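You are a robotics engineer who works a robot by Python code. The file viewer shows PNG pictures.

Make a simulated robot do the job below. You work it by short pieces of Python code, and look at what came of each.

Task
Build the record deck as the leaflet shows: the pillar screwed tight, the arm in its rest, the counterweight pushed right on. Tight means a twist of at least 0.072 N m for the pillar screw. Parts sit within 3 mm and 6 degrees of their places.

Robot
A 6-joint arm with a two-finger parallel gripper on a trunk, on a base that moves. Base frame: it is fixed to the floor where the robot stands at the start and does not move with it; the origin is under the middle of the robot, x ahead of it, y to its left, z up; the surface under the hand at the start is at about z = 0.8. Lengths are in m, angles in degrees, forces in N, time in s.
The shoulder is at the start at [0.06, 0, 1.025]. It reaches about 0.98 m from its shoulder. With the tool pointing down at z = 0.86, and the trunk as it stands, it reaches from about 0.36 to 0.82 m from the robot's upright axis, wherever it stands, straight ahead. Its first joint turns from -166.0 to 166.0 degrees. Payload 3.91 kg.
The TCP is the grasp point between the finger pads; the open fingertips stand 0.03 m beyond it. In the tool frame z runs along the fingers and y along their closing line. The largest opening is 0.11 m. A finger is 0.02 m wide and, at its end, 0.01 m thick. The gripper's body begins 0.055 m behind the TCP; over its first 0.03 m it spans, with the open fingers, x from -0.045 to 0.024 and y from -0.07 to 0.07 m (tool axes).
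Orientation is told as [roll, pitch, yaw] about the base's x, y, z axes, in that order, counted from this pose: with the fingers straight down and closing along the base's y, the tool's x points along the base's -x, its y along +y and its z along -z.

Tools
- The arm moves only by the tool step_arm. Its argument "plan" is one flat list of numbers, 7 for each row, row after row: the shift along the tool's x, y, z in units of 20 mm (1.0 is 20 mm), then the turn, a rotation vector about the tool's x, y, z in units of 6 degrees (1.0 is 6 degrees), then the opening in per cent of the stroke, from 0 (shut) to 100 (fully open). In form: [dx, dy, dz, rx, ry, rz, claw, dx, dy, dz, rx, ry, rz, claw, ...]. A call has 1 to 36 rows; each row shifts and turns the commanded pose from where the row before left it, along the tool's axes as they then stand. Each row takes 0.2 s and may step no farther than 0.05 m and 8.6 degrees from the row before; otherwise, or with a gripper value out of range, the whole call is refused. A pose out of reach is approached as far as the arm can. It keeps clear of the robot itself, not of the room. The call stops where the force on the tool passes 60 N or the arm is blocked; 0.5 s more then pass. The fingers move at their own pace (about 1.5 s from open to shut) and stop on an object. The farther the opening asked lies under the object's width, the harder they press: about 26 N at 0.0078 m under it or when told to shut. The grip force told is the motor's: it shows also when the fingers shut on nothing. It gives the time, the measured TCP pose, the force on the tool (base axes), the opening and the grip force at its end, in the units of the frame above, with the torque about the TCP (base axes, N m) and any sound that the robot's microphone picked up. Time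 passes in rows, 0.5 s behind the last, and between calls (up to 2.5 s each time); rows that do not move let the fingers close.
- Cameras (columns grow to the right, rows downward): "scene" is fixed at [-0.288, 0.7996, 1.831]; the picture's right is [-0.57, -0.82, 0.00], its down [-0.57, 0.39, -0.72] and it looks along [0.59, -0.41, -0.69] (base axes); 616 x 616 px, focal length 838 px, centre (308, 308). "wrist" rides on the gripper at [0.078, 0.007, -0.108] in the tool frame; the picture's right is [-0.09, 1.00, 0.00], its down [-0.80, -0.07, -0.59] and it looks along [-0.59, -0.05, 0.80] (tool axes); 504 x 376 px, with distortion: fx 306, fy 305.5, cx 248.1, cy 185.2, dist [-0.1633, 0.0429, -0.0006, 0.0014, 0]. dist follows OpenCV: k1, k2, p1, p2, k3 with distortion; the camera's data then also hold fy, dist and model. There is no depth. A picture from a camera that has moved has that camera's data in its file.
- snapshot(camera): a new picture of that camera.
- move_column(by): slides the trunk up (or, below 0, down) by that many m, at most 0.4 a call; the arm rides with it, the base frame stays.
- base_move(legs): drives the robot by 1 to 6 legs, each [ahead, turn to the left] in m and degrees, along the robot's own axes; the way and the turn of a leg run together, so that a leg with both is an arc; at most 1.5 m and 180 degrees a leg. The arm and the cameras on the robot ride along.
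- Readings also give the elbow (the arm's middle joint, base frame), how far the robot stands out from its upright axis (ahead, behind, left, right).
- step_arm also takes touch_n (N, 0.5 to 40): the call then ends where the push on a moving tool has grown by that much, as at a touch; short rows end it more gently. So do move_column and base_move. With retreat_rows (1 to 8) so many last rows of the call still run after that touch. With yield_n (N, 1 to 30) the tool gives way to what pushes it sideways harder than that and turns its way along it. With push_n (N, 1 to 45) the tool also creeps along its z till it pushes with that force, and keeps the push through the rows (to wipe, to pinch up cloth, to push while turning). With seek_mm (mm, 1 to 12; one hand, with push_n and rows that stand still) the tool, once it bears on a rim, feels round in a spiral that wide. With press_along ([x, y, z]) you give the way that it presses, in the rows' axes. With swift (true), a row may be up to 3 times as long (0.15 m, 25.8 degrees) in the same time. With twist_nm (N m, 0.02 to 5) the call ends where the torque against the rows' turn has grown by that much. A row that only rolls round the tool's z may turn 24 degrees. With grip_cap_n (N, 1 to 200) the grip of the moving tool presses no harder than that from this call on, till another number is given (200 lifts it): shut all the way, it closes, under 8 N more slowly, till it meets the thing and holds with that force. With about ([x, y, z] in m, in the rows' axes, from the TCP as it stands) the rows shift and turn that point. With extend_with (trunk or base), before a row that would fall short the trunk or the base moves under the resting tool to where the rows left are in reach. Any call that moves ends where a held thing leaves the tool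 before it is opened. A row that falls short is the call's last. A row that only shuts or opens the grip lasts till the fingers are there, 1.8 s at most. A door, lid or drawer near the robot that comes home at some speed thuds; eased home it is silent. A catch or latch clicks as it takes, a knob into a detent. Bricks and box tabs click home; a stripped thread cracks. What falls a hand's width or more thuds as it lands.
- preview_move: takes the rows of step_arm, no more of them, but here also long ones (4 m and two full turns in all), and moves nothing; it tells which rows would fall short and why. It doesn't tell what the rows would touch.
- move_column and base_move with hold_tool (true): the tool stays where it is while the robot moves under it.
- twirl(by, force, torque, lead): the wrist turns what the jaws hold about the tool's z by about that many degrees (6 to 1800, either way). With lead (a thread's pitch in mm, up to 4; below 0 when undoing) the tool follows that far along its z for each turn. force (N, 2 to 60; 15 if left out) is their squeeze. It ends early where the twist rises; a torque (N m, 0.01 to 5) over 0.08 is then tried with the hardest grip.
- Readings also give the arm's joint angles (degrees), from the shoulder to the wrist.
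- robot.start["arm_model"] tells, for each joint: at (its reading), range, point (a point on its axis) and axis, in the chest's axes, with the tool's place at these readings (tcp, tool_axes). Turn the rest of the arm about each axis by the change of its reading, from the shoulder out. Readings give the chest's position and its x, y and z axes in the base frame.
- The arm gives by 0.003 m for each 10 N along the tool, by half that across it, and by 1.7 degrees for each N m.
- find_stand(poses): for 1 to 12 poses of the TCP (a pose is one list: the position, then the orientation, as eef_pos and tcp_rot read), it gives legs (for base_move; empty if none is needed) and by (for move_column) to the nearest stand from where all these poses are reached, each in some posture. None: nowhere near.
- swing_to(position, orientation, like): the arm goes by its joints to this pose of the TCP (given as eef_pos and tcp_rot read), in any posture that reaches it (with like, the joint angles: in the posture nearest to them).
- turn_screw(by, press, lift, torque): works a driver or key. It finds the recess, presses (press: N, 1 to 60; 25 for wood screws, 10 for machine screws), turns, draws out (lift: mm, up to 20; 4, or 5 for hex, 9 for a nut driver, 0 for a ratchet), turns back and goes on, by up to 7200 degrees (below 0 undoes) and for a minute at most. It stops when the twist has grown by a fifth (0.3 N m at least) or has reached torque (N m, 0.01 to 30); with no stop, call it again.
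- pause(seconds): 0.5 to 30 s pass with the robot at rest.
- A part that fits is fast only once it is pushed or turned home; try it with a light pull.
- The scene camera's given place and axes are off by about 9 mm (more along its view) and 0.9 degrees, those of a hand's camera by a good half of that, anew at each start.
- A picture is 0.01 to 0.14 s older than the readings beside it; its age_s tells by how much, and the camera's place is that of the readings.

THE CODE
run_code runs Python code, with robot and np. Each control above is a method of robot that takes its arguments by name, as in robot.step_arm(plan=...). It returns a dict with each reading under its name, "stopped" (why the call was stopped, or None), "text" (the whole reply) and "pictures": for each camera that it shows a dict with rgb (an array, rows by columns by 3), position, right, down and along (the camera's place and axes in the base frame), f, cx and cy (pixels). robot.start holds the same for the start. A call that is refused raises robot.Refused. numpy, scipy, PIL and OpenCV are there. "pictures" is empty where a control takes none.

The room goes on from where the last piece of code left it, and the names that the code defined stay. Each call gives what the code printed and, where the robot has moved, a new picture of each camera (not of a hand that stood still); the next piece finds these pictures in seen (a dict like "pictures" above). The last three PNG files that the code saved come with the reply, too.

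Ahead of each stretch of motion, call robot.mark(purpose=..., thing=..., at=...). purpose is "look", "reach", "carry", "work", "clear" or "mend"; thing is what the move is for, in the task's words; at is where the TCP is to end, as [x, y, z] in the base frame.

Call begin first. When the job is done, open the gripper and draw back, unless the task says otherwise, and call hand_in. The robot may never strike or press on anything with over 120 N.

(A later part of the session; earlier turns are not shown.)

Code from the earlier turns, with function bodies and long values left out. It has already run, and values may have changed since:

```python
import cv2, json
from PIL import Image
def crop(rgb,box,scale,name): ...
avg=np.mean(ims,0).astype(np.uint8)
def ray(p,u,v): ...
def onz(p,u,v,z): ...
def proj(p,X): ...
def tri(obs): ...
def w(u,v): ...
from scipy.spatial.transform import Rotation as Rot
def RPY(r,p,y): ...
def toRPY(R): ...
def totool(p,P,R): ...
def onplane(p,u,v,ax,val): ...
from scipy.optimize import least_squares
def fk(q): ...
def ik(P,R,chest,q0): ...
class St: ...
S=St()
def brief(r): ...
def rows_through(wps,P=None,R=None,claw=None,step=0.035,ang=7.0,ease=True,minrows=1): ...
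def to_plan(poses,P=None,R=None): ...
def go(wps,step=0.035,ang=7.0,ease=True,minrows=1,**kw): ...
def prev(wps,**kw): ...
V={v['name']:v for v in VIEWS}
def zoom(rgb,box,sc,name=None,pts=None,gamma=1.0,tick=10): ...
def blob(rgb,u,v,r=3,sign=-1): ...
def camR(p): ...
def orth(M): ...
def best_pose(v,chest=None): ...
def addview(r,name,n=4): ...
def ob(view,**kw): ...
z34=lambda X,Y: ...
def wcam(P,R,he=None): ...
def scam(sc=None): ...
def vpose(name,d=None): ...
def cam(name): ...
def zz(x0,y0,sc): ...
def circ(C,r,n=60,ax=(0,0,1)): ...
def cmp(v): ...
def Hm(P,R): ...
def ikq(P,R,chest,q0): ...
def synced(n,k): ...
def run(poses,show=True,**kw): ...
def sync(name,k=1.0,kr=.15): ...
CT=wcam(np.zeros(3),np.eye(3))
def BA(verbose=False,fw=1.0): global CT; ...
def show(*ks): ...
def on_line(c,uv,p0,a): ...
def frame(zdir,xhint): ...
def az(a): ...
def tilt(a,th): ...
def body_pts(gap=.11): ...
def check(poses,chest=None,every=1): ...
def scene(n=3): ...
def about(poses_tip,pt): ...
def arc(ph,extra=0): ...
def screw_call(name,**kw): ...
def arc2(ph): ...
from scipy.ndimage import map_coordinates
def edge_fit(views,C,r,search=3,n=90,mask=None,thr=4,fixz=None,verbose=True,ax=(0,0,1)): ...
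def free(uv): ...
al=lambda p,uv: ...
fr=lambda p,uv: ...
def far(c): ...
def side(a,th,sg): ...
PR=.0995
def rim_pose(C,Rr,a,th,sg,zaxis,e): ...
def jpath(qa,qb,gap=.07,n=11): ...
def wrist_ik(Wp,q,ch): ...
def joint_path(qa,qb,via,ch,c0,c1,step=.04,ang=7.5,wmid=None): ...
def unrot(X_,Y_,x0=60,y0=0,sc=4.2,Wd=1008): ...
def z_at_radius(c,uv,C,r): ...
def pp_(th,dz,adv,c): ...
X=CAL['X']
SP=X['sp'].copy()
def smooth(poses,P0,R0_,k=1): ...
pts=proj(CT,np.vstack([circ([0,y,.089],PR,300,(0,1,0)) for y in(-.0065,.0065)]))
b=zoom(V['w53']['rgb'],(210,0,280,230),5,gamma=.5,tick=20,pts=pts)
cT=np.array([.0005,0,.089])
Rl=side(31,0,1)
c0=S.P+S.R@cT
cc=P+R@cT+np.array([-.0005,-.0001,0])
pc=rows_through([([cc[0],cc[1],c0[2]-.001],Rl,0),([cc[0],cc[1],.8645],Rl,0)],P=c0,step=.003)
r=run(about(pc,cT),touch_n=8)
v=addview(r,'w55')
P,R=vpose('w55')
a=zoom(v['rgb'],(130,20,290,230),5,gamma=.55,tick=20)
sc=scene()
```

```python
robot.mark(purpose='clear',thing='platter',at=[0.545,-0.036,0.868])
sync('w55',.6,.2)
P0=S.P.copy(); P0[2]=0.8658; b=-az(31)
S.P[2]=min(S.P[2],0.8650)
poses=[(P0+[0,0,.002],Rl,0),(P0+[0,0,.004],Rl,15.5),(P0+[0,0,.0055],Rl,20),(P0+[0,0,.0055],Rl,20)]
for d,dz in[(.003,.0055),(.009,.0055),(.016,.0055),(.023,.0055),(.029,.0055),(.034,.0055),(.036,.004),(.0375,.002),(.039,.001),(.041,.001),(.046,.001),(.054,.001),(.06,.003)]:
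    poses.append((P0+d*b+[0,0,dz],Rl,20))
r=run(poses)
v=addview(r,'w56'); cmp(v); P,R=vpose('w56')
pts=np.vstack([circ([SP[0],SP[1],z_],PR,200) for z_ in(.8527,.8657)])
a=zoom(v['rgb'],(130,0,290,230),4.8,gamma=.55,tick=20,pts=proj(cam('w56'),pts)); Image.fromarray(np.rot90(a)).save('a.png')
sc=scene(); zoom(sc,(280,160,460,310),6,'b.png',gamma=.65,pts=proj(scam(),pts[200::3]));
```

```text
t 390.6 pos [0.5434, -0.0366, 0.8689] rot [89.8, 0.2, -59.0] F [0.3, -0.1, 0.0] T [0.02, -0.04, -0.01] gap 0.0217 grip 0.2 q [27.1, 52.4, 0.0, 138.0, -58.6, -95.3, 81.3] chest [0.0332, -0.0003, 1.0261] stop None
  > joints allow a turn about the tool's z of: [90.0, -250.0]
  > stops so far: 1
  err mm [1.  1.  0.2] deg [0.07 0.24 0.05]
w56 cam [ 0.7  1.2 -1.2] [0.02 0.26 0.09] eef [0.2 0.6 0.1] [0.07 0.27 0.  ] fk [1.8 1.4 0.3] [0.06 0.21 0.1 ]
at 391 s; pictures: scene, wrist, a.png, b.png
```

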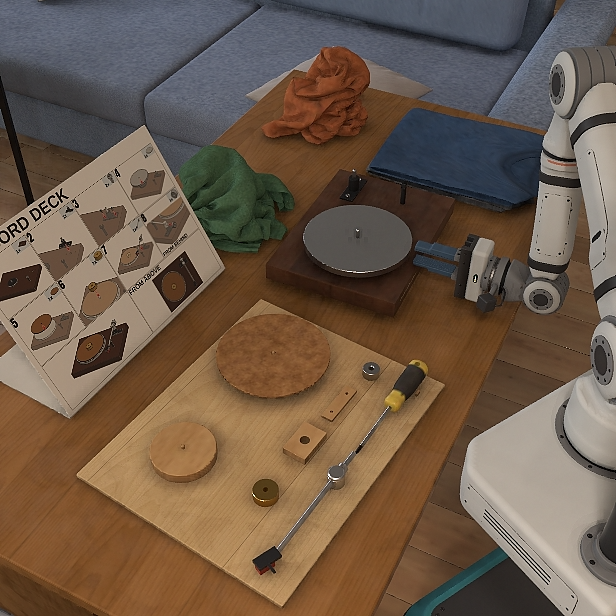

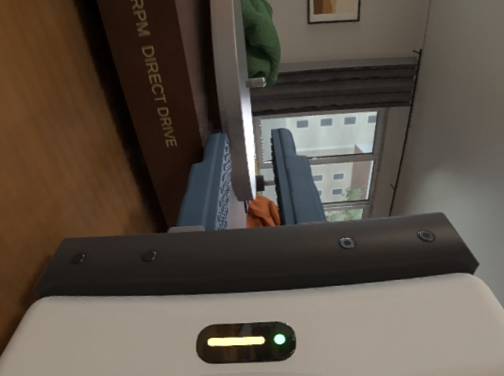

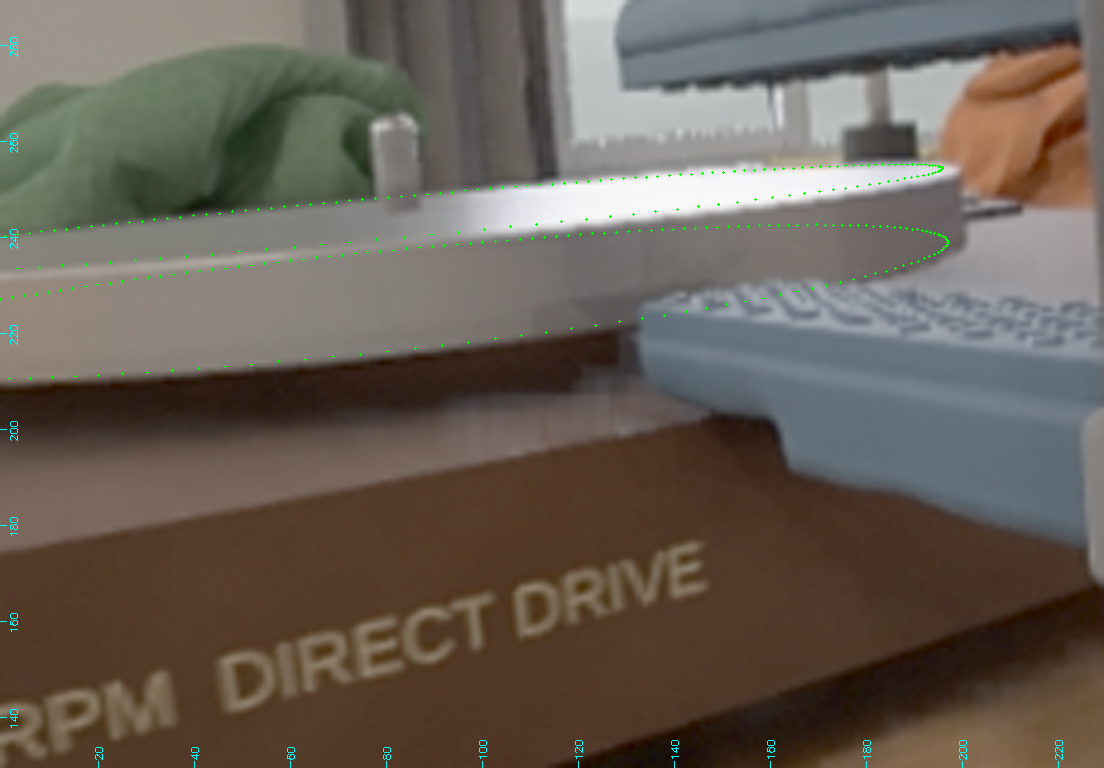

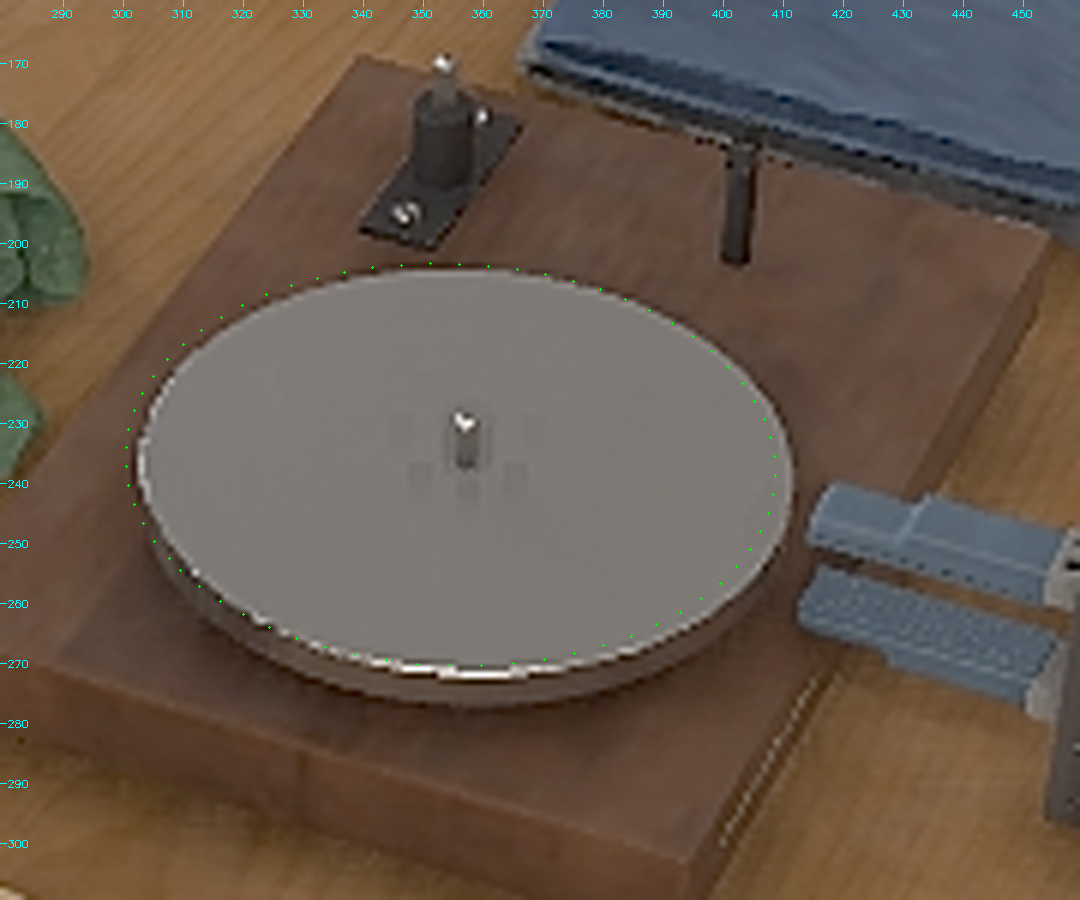

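```python
scA=scene(5)
F=edge_fit([(scam(),scA,lambda p,uv:(p-SP)[:,:2]@np.array([.78,-.62])>-0.02),(cam('w56'),V['w56']['rgb'],lambda p,uv:(uv[:,1]>190))],[.667,.037,.8657],PR,fixz=.8657)
# rigid shift of the plinth from the scene pictures (top plane, outside the platter)
def plinth_fit(ref,cur,x0=(0,0,0)):
    uu,vv_=az(31),az(121); c0=np.array([.5067,.0812,.8444])
    g=np.array([[a,b] for a in np.arange(-.006,.256,.0015) for b in np.arange(-.346,.006,.0015)])
    edge=(np.abs(g[:,0]-.0)<.004)|(np.abs(g[:,1])<.004)|(np.abs(g[:,0]-.25)<.005)|((g[:,0]>.18)&(g[:,1]<-.23)&(g[:,1]>-.325))
    Pw=c0+np.outer(g[:,0],uu)+np.outer(g[:,1],vv_); uv=proj(scam(),Pw)
    ok=edge&(((uv[:,0]-356)/62)**2+((uv[:,1]-240)/44)**2>1)&~((uv[:,0]>405)&(uv[:,1]>235)&(uv[:,1]<285))
    Pw=Pw[ok]; gr=cv2.GaussianBlur(ref.astype(np.float32),(0,0),.8); gc=cv2.GaussianBlur(cur.astype(np.float32),(0,0),.8)
    smp=lambda im,uv:np.stack([map_coordinates(im[...,k],[uv[:,1],uv[:,0]],order=1) for k in range(3)],1)
    A=smp(gr,proj(scam(),Pw))
    def tf(x,p): return (p-SP)@Rot.from_euler('z',x[2]).as_matrix().T+SP+[x[0],x[1],0]
    def f(x): return (smp(gc,proj(scam(),tf(x,Pw)))*x[3]-A).ravel()
    r=least_squares(f,np.r_[x0,1],x_scale=[.001,.001,.005,.05],diff_step=None,loss='soft_l1',f_scale=4,jac='3-point'); print(r.x.round(4),np.degrees(r.x[2]).round(2),np.sqrt((r.fun**2).mean()))
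    return lambda p,x=r.x:tf(x,np.array(p))
scB=V['w45'].get('scene')
TF=plinth_fit(avg,scA,(-.004,-.003,0))
for k in('sp','ptop','rb','plt'): print(k,TF(X[k]).round(4))
print(onz(scam(),356.9,229.5,X['sp'][2]),onz(scam(),353.3,169.6,X['ptop'][2]))
MC=np.array([.5305,.3060,.8290]); MR_=.094; AM_=66; EM=.022; gm=.0583
Pm,Rm=rim_pose(MC,MR_,AM_,10,1,.8235+gm/2,EM); print(Pm)
wps=[(S.P+[-.008,0,.03],side(37,2,1),28),([.525,.05,.915],side(54,5,1),40),([.485,.14,.905],side(64,9,1),50),(Pm-Rm[:,2]*.034,Rm,53)]
poses=smooth(rows_through(wps,step=.028,ang=6),S.P,S.R); check(poses+[(Pm,Rm,53)])
def clear_plinth(poses):
    for i,(p,R,c) in enumerate(poses):
        b=body_pts(c*.0011)@R.T+p; d=b-TF(X['plt']); a_=d@az(31); b_=d@az(121)
        dist=np.sqrt(np.clip(-a_,0,None)**2+np.clip(b_,0,None)**2+np.clip(b[:,2]-.8444,0,None)**2)
        dp=np.sqrt(np.clip(np.linalg.norm((b-TF(SP))[:,:2],axis=1)-.1,0,None)**2+np.clip(b[:,2]-.866,0,None)**2)
        print(i,dist.min().round(3),dp.min().round(3),end=' | ')
clear_plinth(poses+[(Pm,Rm,53)])
```

```text
circle [0.6655 0.0385 0.8657 0.1001] n 60 rms 0.15
[-0.0049 -0.0014  0.0113  1.045 ] 0.65 9.958964467563653
sp [0.6663 0.0386 0.8811]
ptop [ 0.8148 -0.0606  0.8925]
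rb [ 0.7244 -0.1161  0.8429]
plt [0.5013 0.078  0.8453]
[0.6671775  0.03812164 0.88113592] [ 0.81512909 -0.06053501  0.89246733]
[0.4890623  0.21292939 0.85403919]
0 [ 0.539 -0.035  0.883] [ 28.5  49.4 138.6 -62.7 -92.7  82.9] 0.0 low [ 0.48  -0.047  0.831]
1 [ 0.535 -0.026  0.897] [ 28.4  46.2 138.9 -66.7 -89.9  85.3] 0.0 low [ 0.476 -0.042  0.846]
2 [ 0.531 -0.005  0.905] [ 26.6  44.1 139.  -69.8 -87.9  87. ] 0.0 low [ 0.473 -0.027  0.855]
3 [0.528 0.02  0.909] [ 23.8  42.7 138.9 -71.9 -86.5  88.4] 0.0 low [ 0.472 -0.008  0.86 ]
4 [0.524 0.045 0.913] [ 20.9  41.6 138.9 -73.4 -85.3  89.5] 0.0 low [0.469 0.012 0.864]
5 [0.516 0.069 0.913] [ 17.9  40.9 139.6 -73.8 -84.3  89.4] 0.0 low [0.463 0.032 0.865]
6 [0.506 0.092 0.91 ] [ 14.8  40.6 140.8 -73.4 -83.5  88.6] 0.0 low [0.454 0.052 0.864]
7 [0.496 0.115 0.908] [ 11.5  40.3 141.9 -72.5 -82.7  87.9] 0.0 low [0.445 0.073 0.863]
8 [0.487 0.137 0.901] [  8.2  40.8 142.5 -71.1 -82.3  86.8] 0.0 low [0.438 0.092 0.857]
9 [0.481 0.156 0.887] [  5.   43.1 142.4 -69.  -82.5  84.8] 0.0 low [0.433 0.11  0.844]
10 [0.478 0.172 0.871] [  2.3  45.8 141.9 -66.7 -83.2  82.8] 0.0 low [0.467 0.172 0.828]
11 [0.475 0.182 0.86 ] [  0.3  47.8 141.3 -65.1 -83.8  81.6] 0.0 low [0.483 0.174 0.816]
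12 [0.489 0.213 0.854] [ -5.3  48.8 138.7 -59.8 -83.7  83.4] 0.0 low [0.496 0.205 0.81 ]
0 0.015 0.017 | 1 0.025 0.016 | 2 0.031 0.015 | 3 0.03 0.017 | 4 0.031 0.023 | 5 0.03 0.037 | 6 0.026 0.055 | 7 0.024 0.061 | 8 0.017 0.068 | 9 0.006 0.076 | 10 0.019 0.083 | 11 0.023 0.088 | 12 0.032 0.088 |
at 391 s; pictures: none, as the robot has not moved
```

```python
robot.mark(purpose='reach',thing='mat',at=[round(float(x),3) for x in Pm])
wps=[(S.P+[-.008,0,.03],side(37,2,1),28),([.525,.05,.915],side(54,5,1),40),([.482,.15,.908],side(64,9,1),50),(Pm-Rm[:,2]*.032,Rm,53)]
poses=smooth(rows_through(wps,step=.026,ang=6),S.P,S.R)
r=run(poses); v=addview(r,'w57'); cmp(v)
pts=np.vstack([circ(MC-[0,0,t],MR_,160) for t in(0,.003)]+[circ([MC[0],MC[1],.807],.048,60)])
a=zoom(v['rgb'],(60,0,300,240),4.2,gamma=.55,tick=20,pts=proj(cam('w57'),pts)); Image.fromarray(np.rot90(a)).save('a.png')
```

```text
t 393.6 pos [0.4749, 0.185, 0.8612] rot [80.2, 0.3, -24.1] F [0.9, 0.1, 0.8] T [0.04, 0.0, -0.02] gap 0.0581 grip 0.1 q [-0.3, 47.8, 0.0, 141.2, -64.5, -83.9, 81.9] chest [0.0329, -0.0003, 1.0261] stop None
  > joints allow a turn about the tool's z of: [90.0, -250.0]
  > stops so far: 1
  err mm [-0.6  1.2  1.2] deg [ 0.23  0.14 -0.09]
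w57 cam [-1.4 -0.2 -0.3] [ 0.08  0.2  -0.07] eef [-1.3  0.9  1.6] [ 0.3   0.19 -0.1 ] fk [0.1 1.5 0.8] [ 0.16  0.08 -0.07]
at 394 s; pictures: scene, wrist, a.png
```

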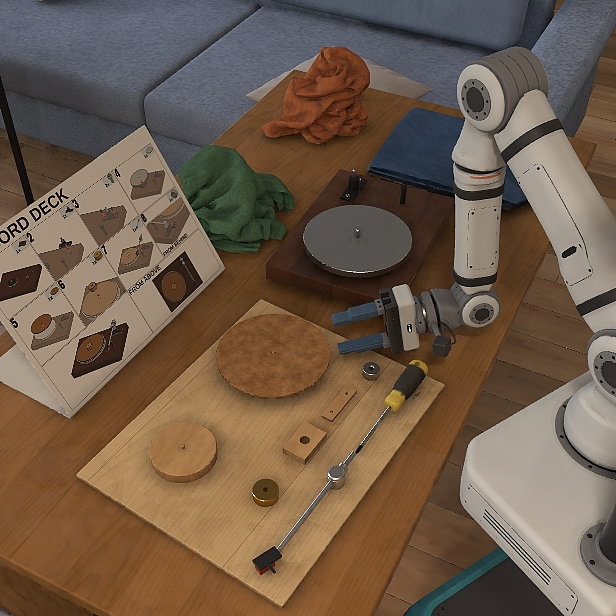

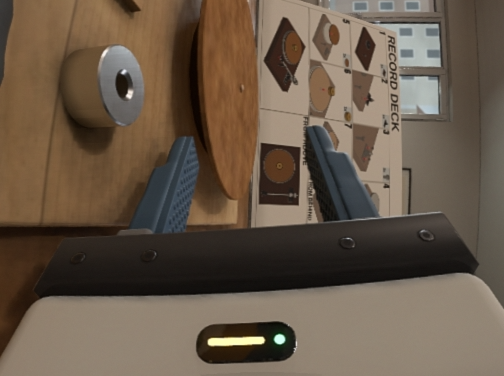

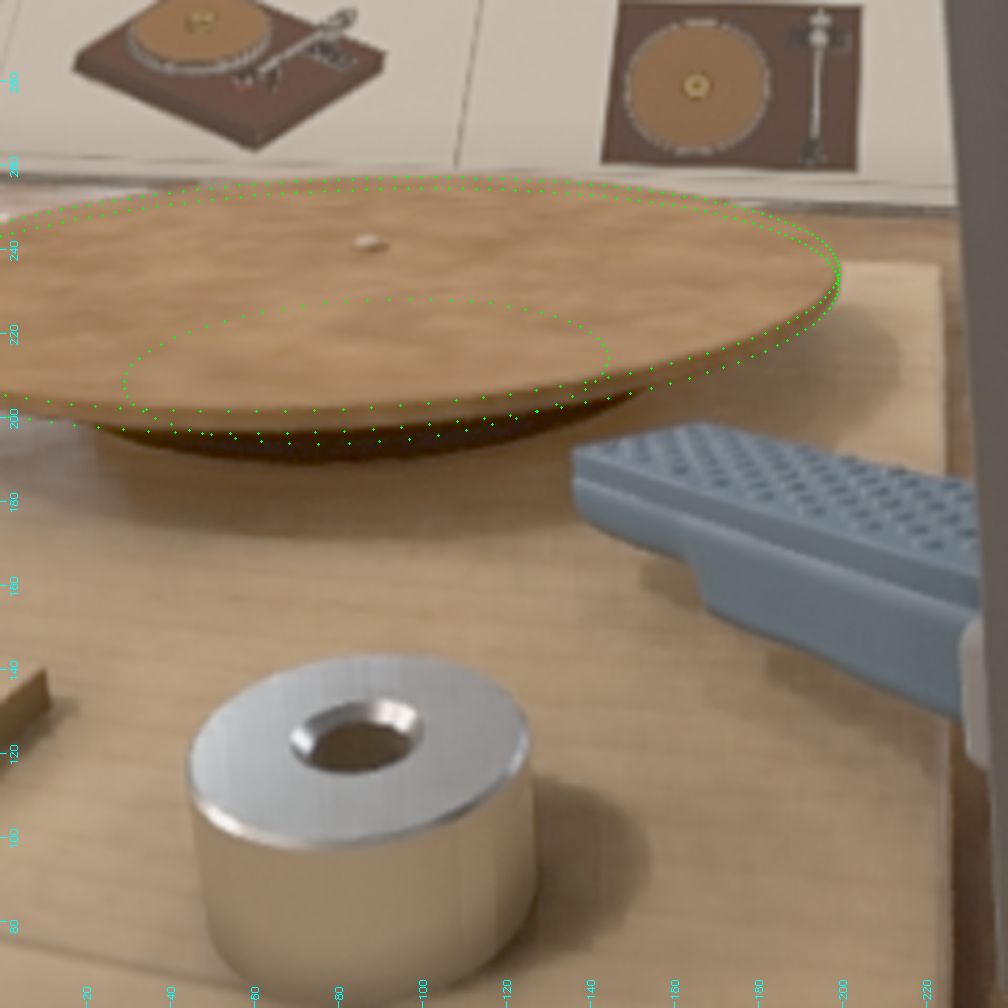

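```python
sync('w57',1.0,.3)
Pm,Rm=rim_pose(MC,MR_,AM_,10,1,.8243+gm/2,EM)
r=go([(Pm,Rm,53)],step=.009,touch_n=6)
if not r['stopped']:
    Pm2=Pm+.002*az(AM_)
    r=run([(Pm,Rm,42),(Pm+.0005*az(AM_),Rm,30),(Pm+.0012*az(AM_),Rm,18),(Pm2,Rm,8),(Pm2,Rm,0),(Pm2,Rm,0)])
v=addview(r,'w58'); cmp(v)
a=zoom(v['rgb'],(130,0,300,240),4.2,gamma=.55,tick=20); Image.fromarray(np.rot90(a)).save('a.png')
a=zoom(v['rgb'],(255,0,415,225),5.5,gamma=.8,tick=200); Image.fromarray(np.rot90(a)).save('b.png')
sc=scene(); zoom(sc,(200,280,440,420),5,'c.png',gamma=.65);
```

```text
t 395.4 pos [0.4904, 0.2136, 0.8536] rot [80.1, 0.3, -24.1] F [-0.1, -0.8, 1.0] T [0.01, 0.01, -0.01] gap 0.0581 grip 0.0 q [-5.3, 48.7, 0.0, 138.5, -59.8, -83.6, 83.9] chest [0.0331, -0.0002, 1.0261] stop None
  > joints allow a turn about the tool's z of: [80.0, -250.0]
  > stops so far: 1
  err mm [ 1.3  0.6 -0.7] deg [ 0.16  0.21 -0.07]
t 397.8 pos [0.49, 0.2149, 0.854] rot [80.2, 0.3, -24.1] F [-0.5, 0.8, 0.3] T [0.08, -0.04, 0.0] gap 0.003 grip 26.0 q [-5.5, 48.8, 0.0, 138.2, -59.6, -83.7, 84.1] chest [0.0331, -0.0003, 1.0261] stop None
  > mean force: [-0.18, 0.23, 0.32]
  > joints allow a turn about the tool's z of: [80.0, -250.0]
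  > stops so far: 1
  err mm [ 1.2  0.  -0.5] deg [ 0.29  0.15 -0.09]
w58 cam [ 1.9  0.7 -2.3] [ 0.28  0.22 -0.08] eef [ 0.1  0.1 -0.8] [ 0.3   0.19 -0.1 ] fk [ 2.3 -0.1 -0.2] [ 0.28  0.11 -0.08]
at 398 s; pictures: scene, wrist, a.png, b.png, c.png
```

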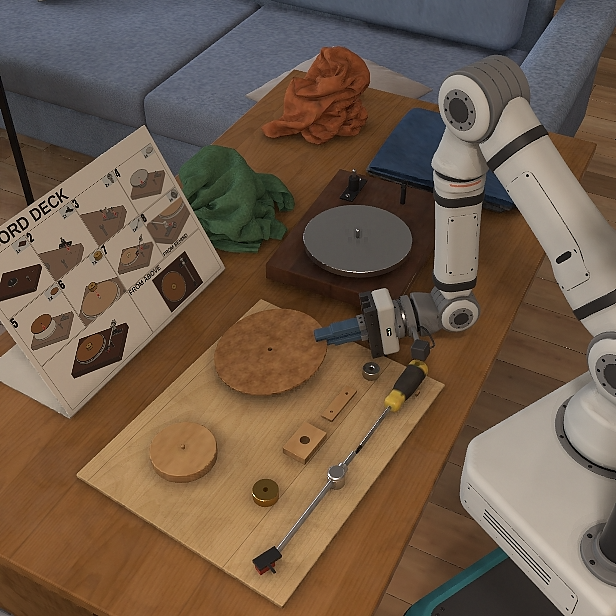

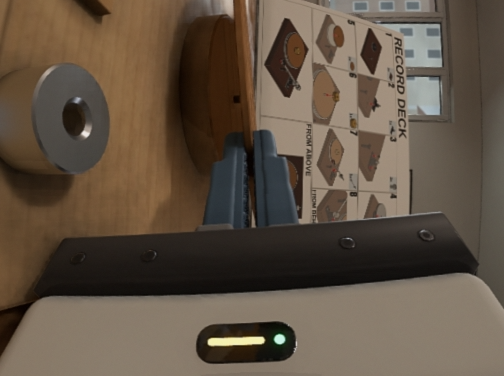

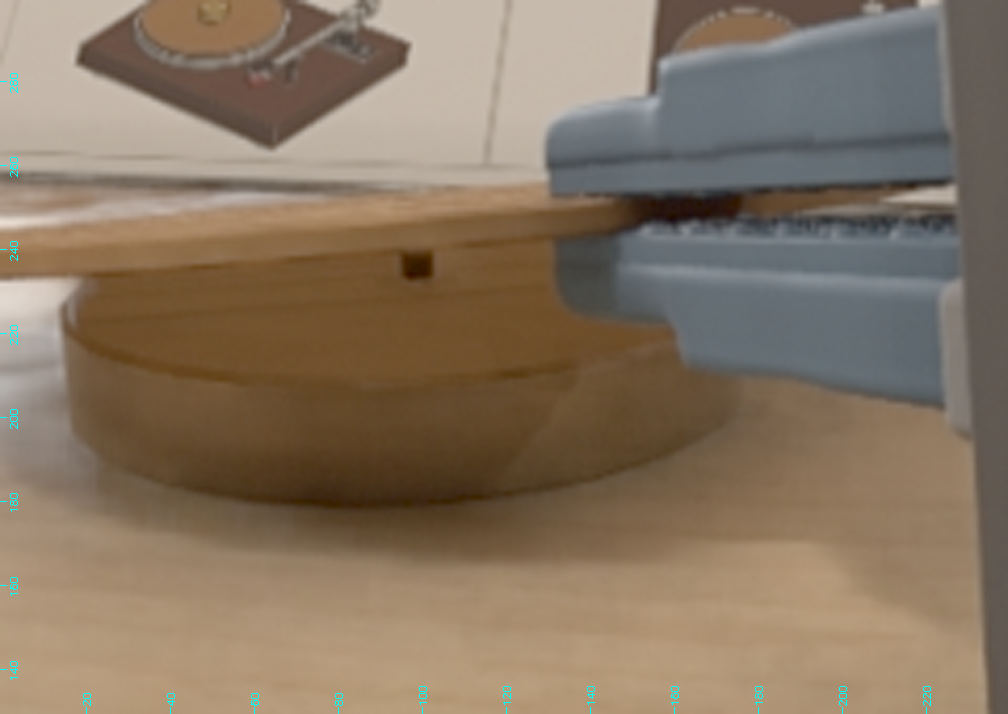

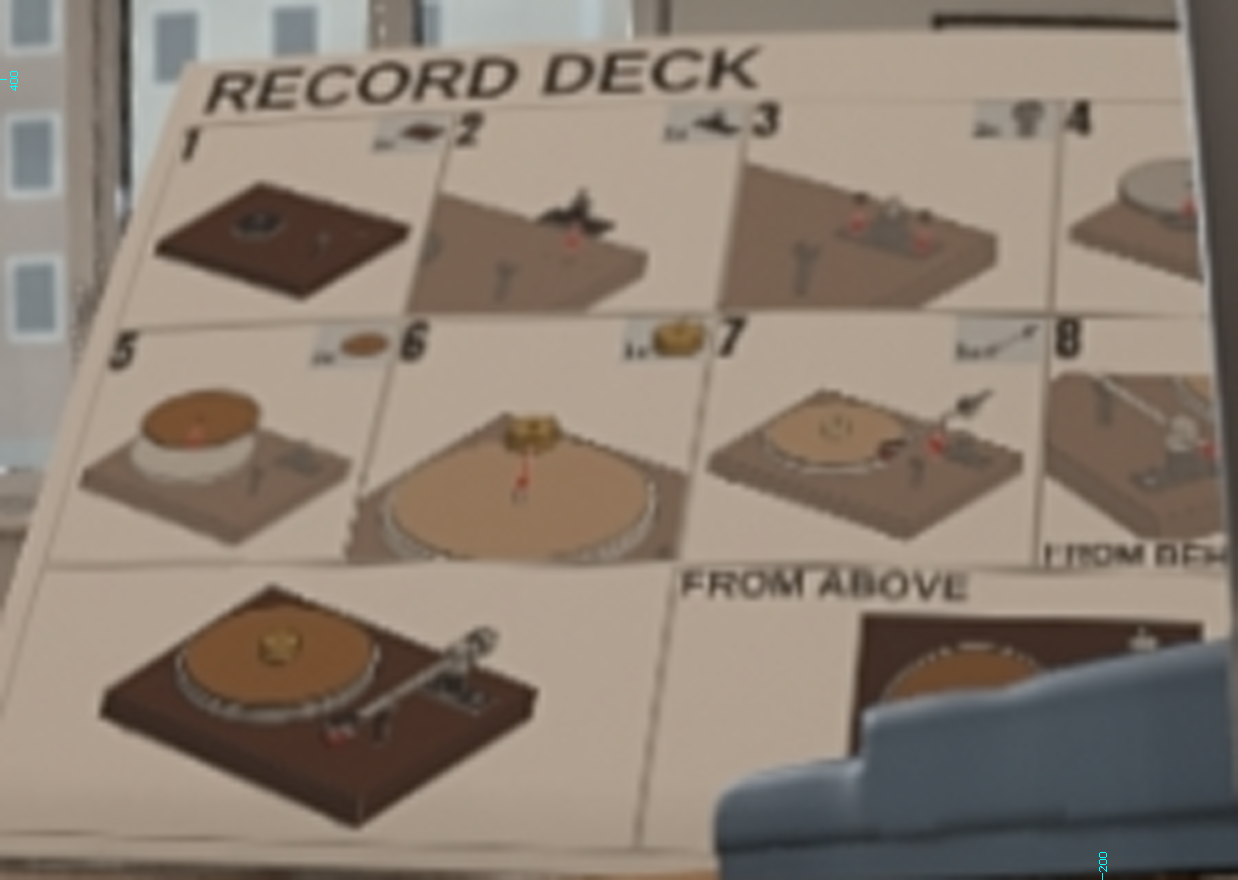

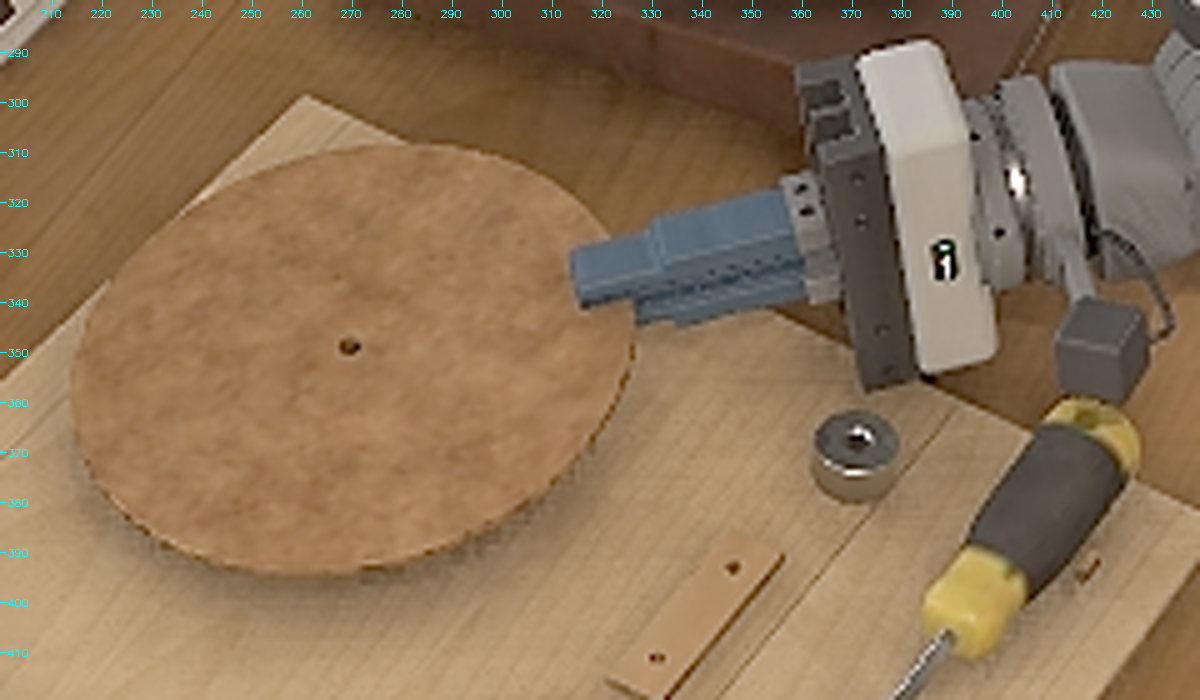

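```python
P,R=vpose('w58')
def hole_in_tool(sc,P,R,guess,y=.0015,r=3):
    hu=blob(sc,*proj(scam(),P+R@guess)[0],r); return onplane(totool(scam(),P,R),*hu,1,y),hu
mT,hu=hole_in_tool(sc,P,R,np.array([0,.0015,.107])); print(mT,hu)
SP2=np.array([.6665,.0384,.883])
mT=np.array([mT[0],0,mT[2]])
sync('w58',1.0,.3)
c0=S.P+S.R@mT
Rn=side(33,2.5,1)
ctr_w=[(c0+[0,0,.035],side(66,7,1),0),([.575,.25,.912],side(58,3,1),0),([.645,.10,.915],side(41,2.5,1),0),([SP2[0],SP2[1],.908],Rn,0),([SP2[0],SP2[1],.894],Rn,0)]
pc=smooth(rows_through(ctr_w,P=c0,step=.026,ang=5),c0,S.R.copy())
poses=about(pc,mT); check(poses,every=2); clear_plinth(poses)
```

```text
[-0.0008  0.0015  0.1055] (np.float64(269.4), np.float64(349.05))
0 [0.491 0.214 0.867] [ -5.3  47.3 138.9 -59.9 -84.5  84.6] 0.0 low [0.507 0.139 0.823]
2 [0.501 0.195 0.896] [ -2.4  44.1 140.2 -60.4 -86.5  86.2] 0.0 low [0.452 0.152 0.848]
4 [0.518 0.161 0.914] [  2.3  42.1 140.6 -60.2 -88.   87.6] 0.0 low [0.467 0.124 0.865]
6 [0.532 0.121 0.918] [  7.6  41.8 140.5 -60.3 -88.2  88.1] 0.0 low [0.478 0.089 0.868]
8 [0.546 0.08  0.919] [ 12.6  41.8 139.7 -60.  -88.   88.7] 0.0 low [0.49  0.054 0.868]
10 [0.561 0.04  0.919] [ 17.   42.  138.5 -59.1 -87.7  89.6] 0.0 low [0.503 0.019 0.869]
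12 [0.573 0.001 0.915] [ 20.8  42.8 137.4 -56.9 -87.6  89.8] 0.0 low [ 0.553 -0.069  0.864]
14 [ 0.578 -0.018  0.899] [ 22.5  45.7 136.1 -55.4 -88.5  88.5] 0.0 low [ 0.554 -0.087  0.848]
0 0.032 0.086 | 1 0.027 0.083 | 2 0.016 0.073 | 3 0.015 0.061 | 4 0.02 0.05 | 5 0.023 0.04 | 6 0.024 0.034 | 7 0.024 0.03 | 8 0.024 0.029 | 9 0.026 0.032 | 10 0.029 0.037 | 11 0.033 0.037 | 12 0.038 0.034 | 13 0.04 0.028 | 14 0.039 0.018 |
at 398 s; pictures: none, as the robot has not moved
```

```python
robot.mark(purpose='carry',thing='mat',at=[0.578,-0.019,0.878])
r=run(poses); v=addview(r,'w59'); cmp(v); P,R=vpose('w59')
sc=scene(); h2,hu=hole_in_tool(sc,P,R,mT+[0,.0015,0],r=2); print(h2,hu,'world',P+R@h2)
F=edge_fit([(scam(),sc,lambda p,uv:((p-P)@R[:,2]>0.04)&((p-P-R@mT)[:,:2]@np.array([.78,-.62])>-.05))],P+R@h2,MR_,fixz=(P+R@h2)[2],ax=R[:,1])
pts=np.vstack([circ([SP2[0],SP2[1],z_],.0036,16) for z_ in(.881,.866)])
a=zoom(v['rgb'],(190,30,290,180),7,gamma=.55,tick=20,pts=proj(cam('w59'),np.vstack([pts,P+R@mT]))); Image.fromarray(np.rot90(a)).save('a.png')
zoom(sc,(280,160,460,310),6,'b.png',gamma=.65,pts=proj(scam(),np.array([[SP2[0],SP2[1],(P+R@h2)[2]]])));
```

```text
t 401.2 pos [0.5753, -0.0172, 0.8998] rot [87.3, 0.1, -57.0] F [0.0, 0.8, -0.6] T [-0.04, -0.02, 0.0] gap 0.0029 grip 26.3 q [22.5, 45.5, 0.0, 136.3, -55.5, -88.3, 88.7] chest [0.0331, -0.0003, 1.0261] stop None
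  > joints allow a turn about the tool's z of: [80.0, -260.0]
  > stops so far: 1
  err mm [-1.6  0.7  0.8] deg [0.01 0.25 0.03]
w59 cam [-1.9 -0.  -0. ] [-0.08  0.27  0.02] eef [-2.4  1.1  1.2] [-0.03  0.22  0.  ] fk [-0.8  0.4  0.4] [0.04 0.28 0.05]
[0.0004 0.0015 0.1059] (np.float64(357.17), np.float64(224.32)) world [0.66448775 0.0401951  0.89558924]
circle [0.6646 0.0403 0.8956 0.0938] n 45 rms 0.11
at 401 s; pictures: scene, wrist, a.png, b.png
```

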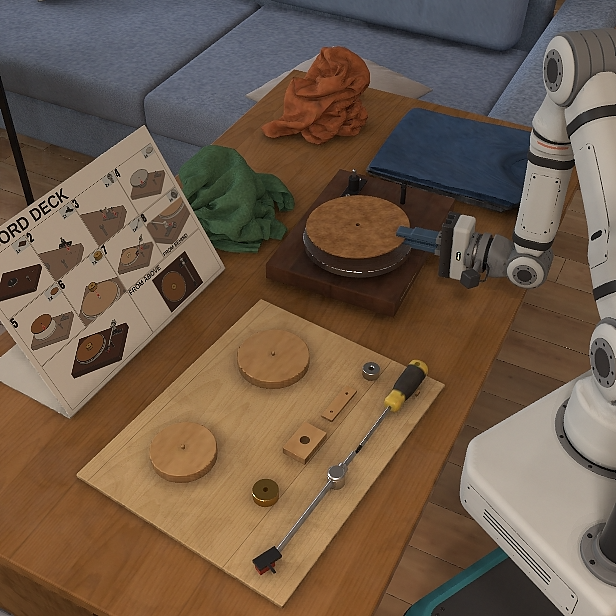

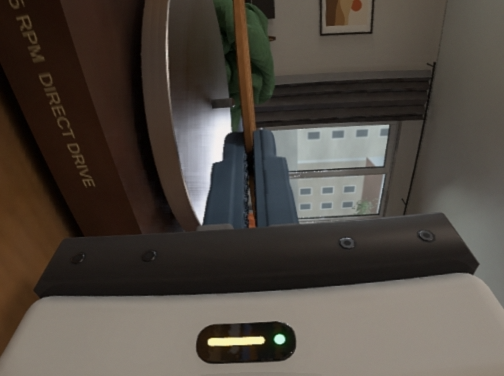

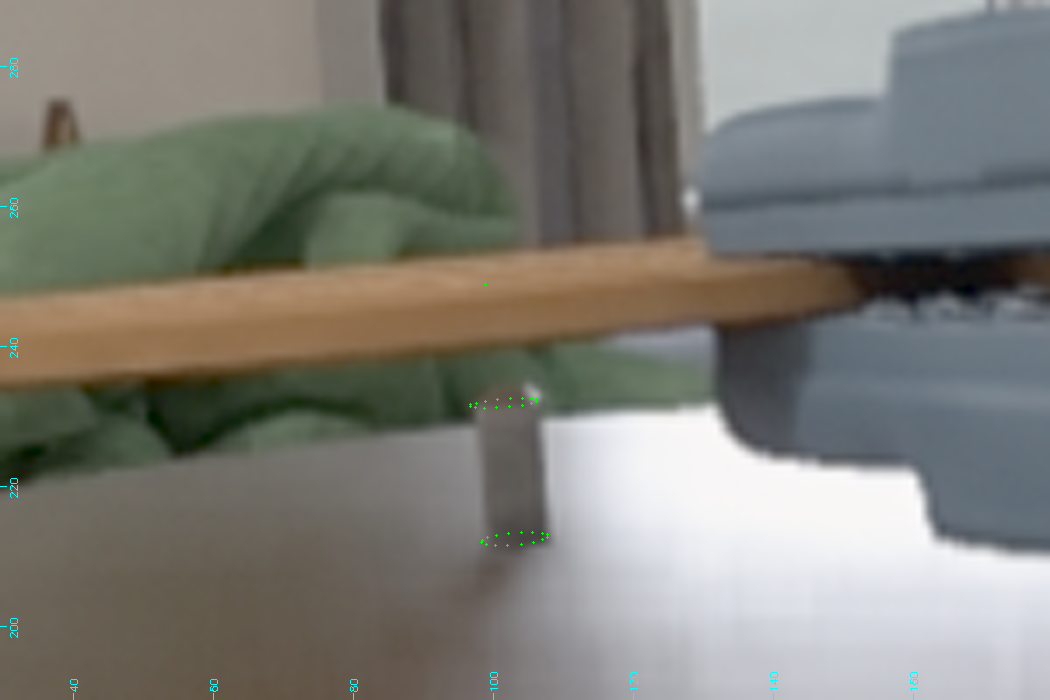

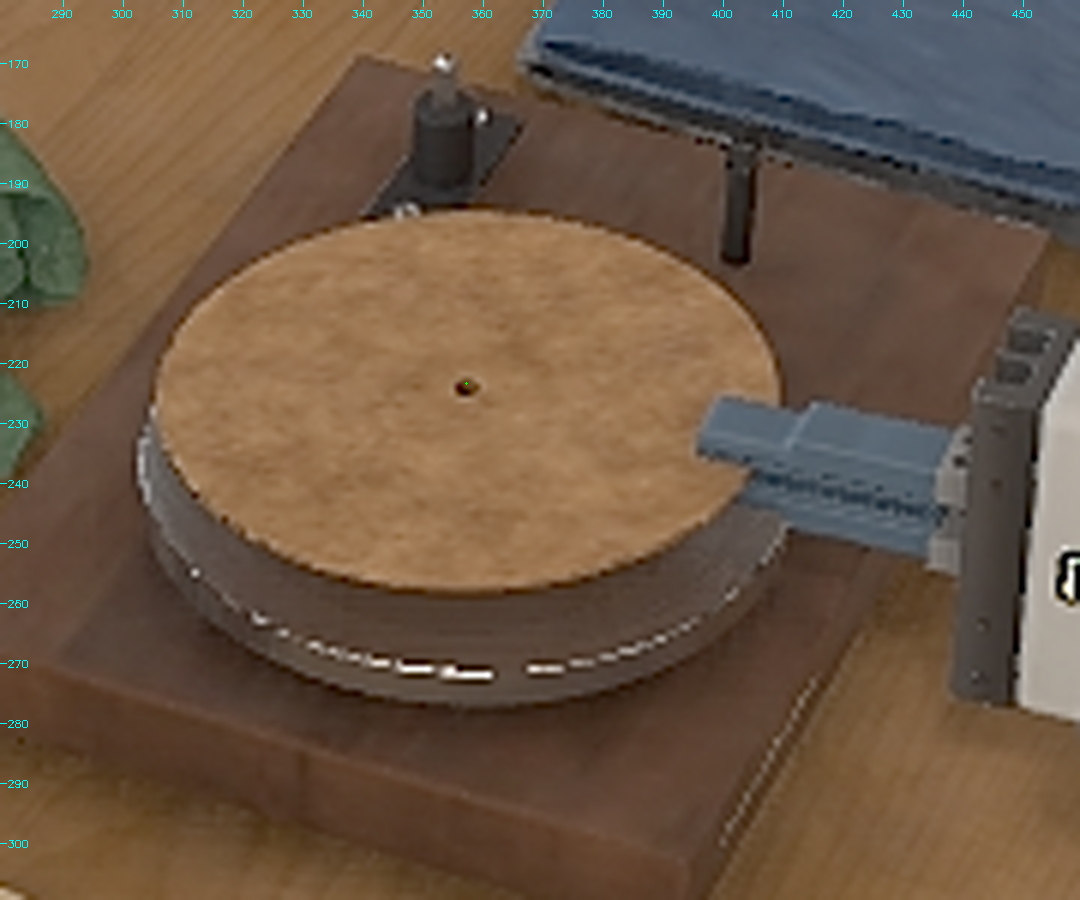

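```python
mT=np.array([-.0002,0,.1057]); SP2=np.array([.6667,.0381,.883])
sync('w59',1.0,.3)
c0=S.P+S.R@mT
pc=rows_through([([SP2[0],SP2[1],.888],Rn,0),([SP2[0],SP2[1],.8748],Rn,0)],P=c0,step=.0025)
r=run(about(pc,mT),touch_n=3.5)
v=addview(r,'w60'); cmp(v); P,R=vpose('w60'); print('centre',P+R@mT)
a=zoom(v['rgb'],(190,30,290,180),7,gamma=.55,tick=20,pts=proj(cam('w60'),np.vstack([P+R@mT]))); Image.fromarray(np.rot90(a)).save('a.png')
sc=scene(); zoom(sc,(280,160,460,310),6,'b.png',gamma=.65);
```

```text
t 403.6 pos [0.5792, -0.021, 0.8865] rot [87.9, 0.0, -56.9] F [-1.0, -0.8, 0.3] T [0.05, -0.01, -0.01] gap 0.0029 grip 26.2 q [22.6, 48.1, 0.0, 134.9, -55.6, -89.6, 87.5] chest [0.033, -0.0004, 1.0261] stop stopped in row 9: the force on the tool changed by as much as was asked; the commanded pose now lies on the row's line, as far along as the tool got
  > joints allow a turn about the tool's z of: [80.0, -260.0]
  > stops so far: 1
  > stopped in row 9: the force on the tool changed by as much as was asked; the commanded pose now lies on the row's line, as far along as the tool got
  err mm [ 1.5 -1.2  7. ] deg [ 0.21 -0.35  0.08]
w60 cam [ 0.8 -0.5 -1.6] [ 0.26 -0.19 -0.06] eef [ 1.2 -1.8  0.1] [ 0.22 -0.34  0.1 ] fk [ 1.7 -0.6 -0.1] [ 0.21 -0.36  0.06]
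centre [0.66791807 0.03720134 0.88200011]
at 404 s; pictures: scene, wrist, a.png, b.png
```

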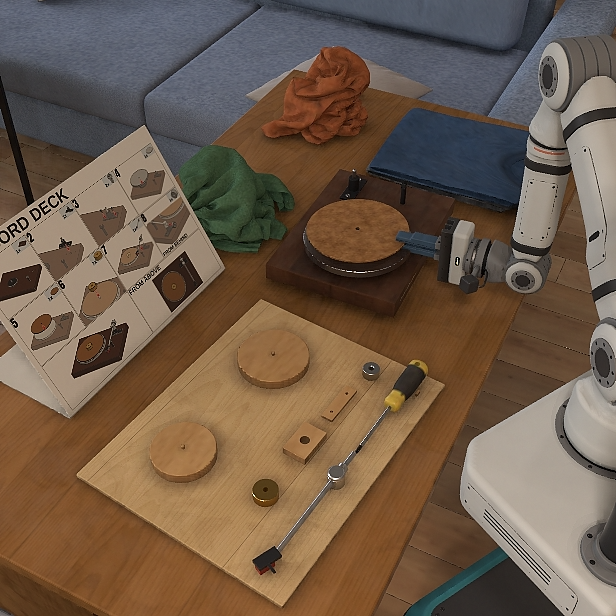

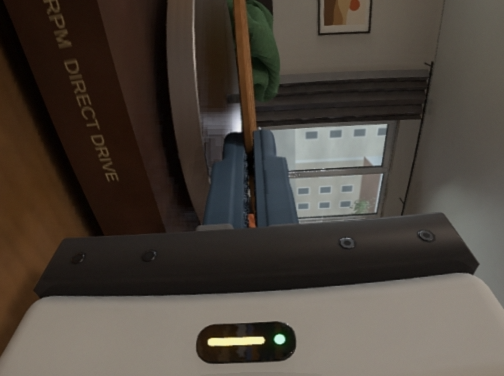

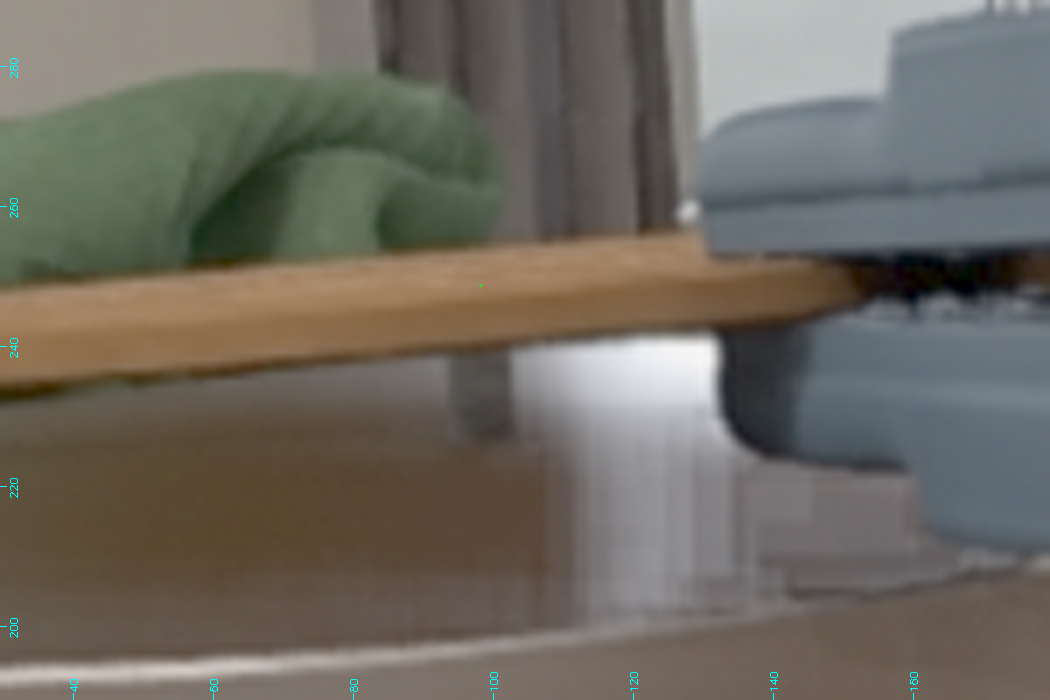

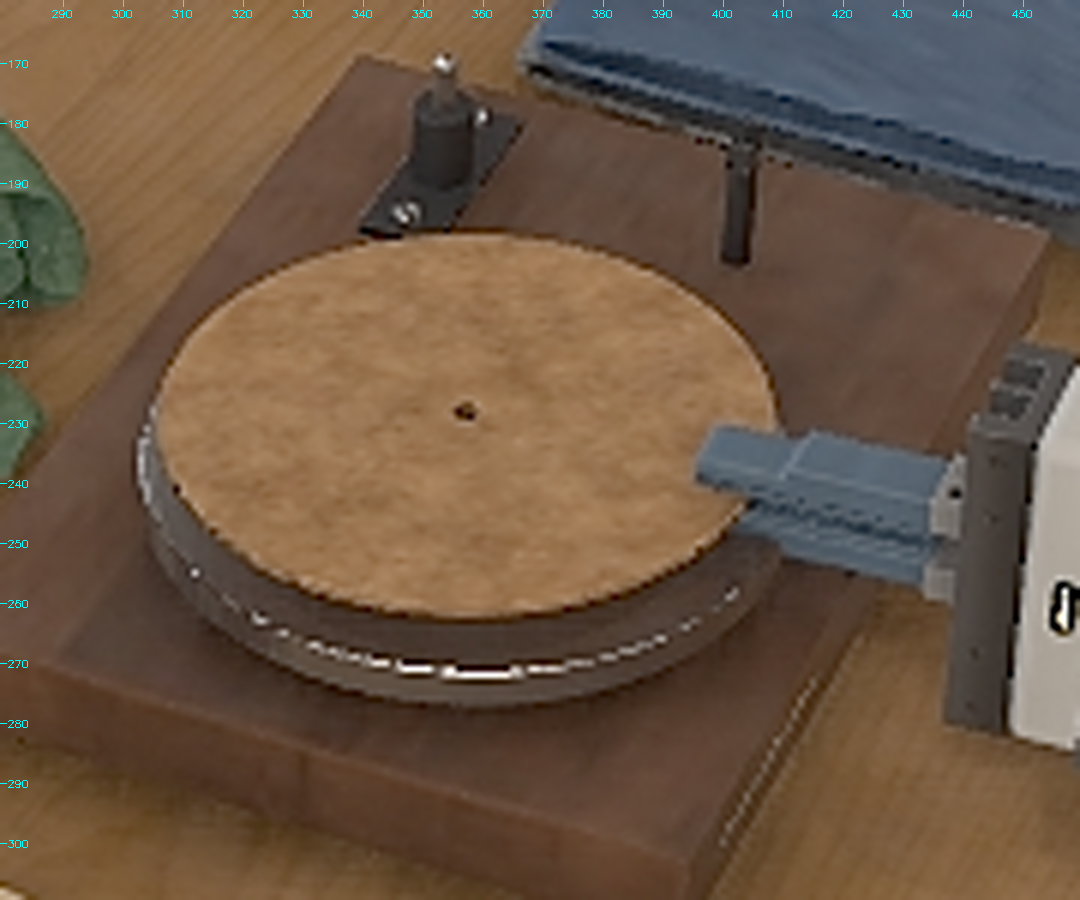

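```python
c0=S.P+S.R@mT; cc=c0+np.array([-.0009,.0002,0])
pc=rows_through([([cc[0],cc[1],c0[2]-.001],Rn,0),([cc[0],cc[1],.8745],Rn,0)],P=c0,step=.002)
r=run(about(pc,mT),touch_n=6)
v=addview(r,'w61'); cmp(v); P,R=vpose('w61'); print('centre',P+R@mT)
a=zoom(v['rgb'],(190,30,290,180),7,gamma=.55,tick=20,pts=proj(cam('w61'),np.vstack([P+R@mT]))); Image.fromarray(np.rot90(a)).save('a.png')
```

```text
t 404.9 pos [0.5768, -0.0192, 0.8799] rot [87.6, -0.1, -57.2] F [-1.1, -1.3, 0.9] T [0.06, -0.05, -0.07] gap 0.003 grip 26.0 q [22.6, 49.1, 0.0, 134.7, -55.3, -89.7, 86.7] chest [0.0329, -0.0005, 1.0261] stop None
  > joints allow a turn about the tool's z of: [80.0, -260.0]
  > stops so far: 1
  err mm [ 0.9 -0.8  0.4] deg [-0.07 -0.14 -0.21]
w61 cam [ 0.6 -2.9 -1.4] [-0.1  -0.14 -0.14] eef [-0.3 -0.2  0.8] [-0.03 -0.14 -0.2 ] fk [ 2.  -1.4  0.1] [-0.12 -0.13 -0.22]
centre [0.66676217 0.03652181 0.87443993]
at 405 s; pictures: scene, wrist, a.png
```

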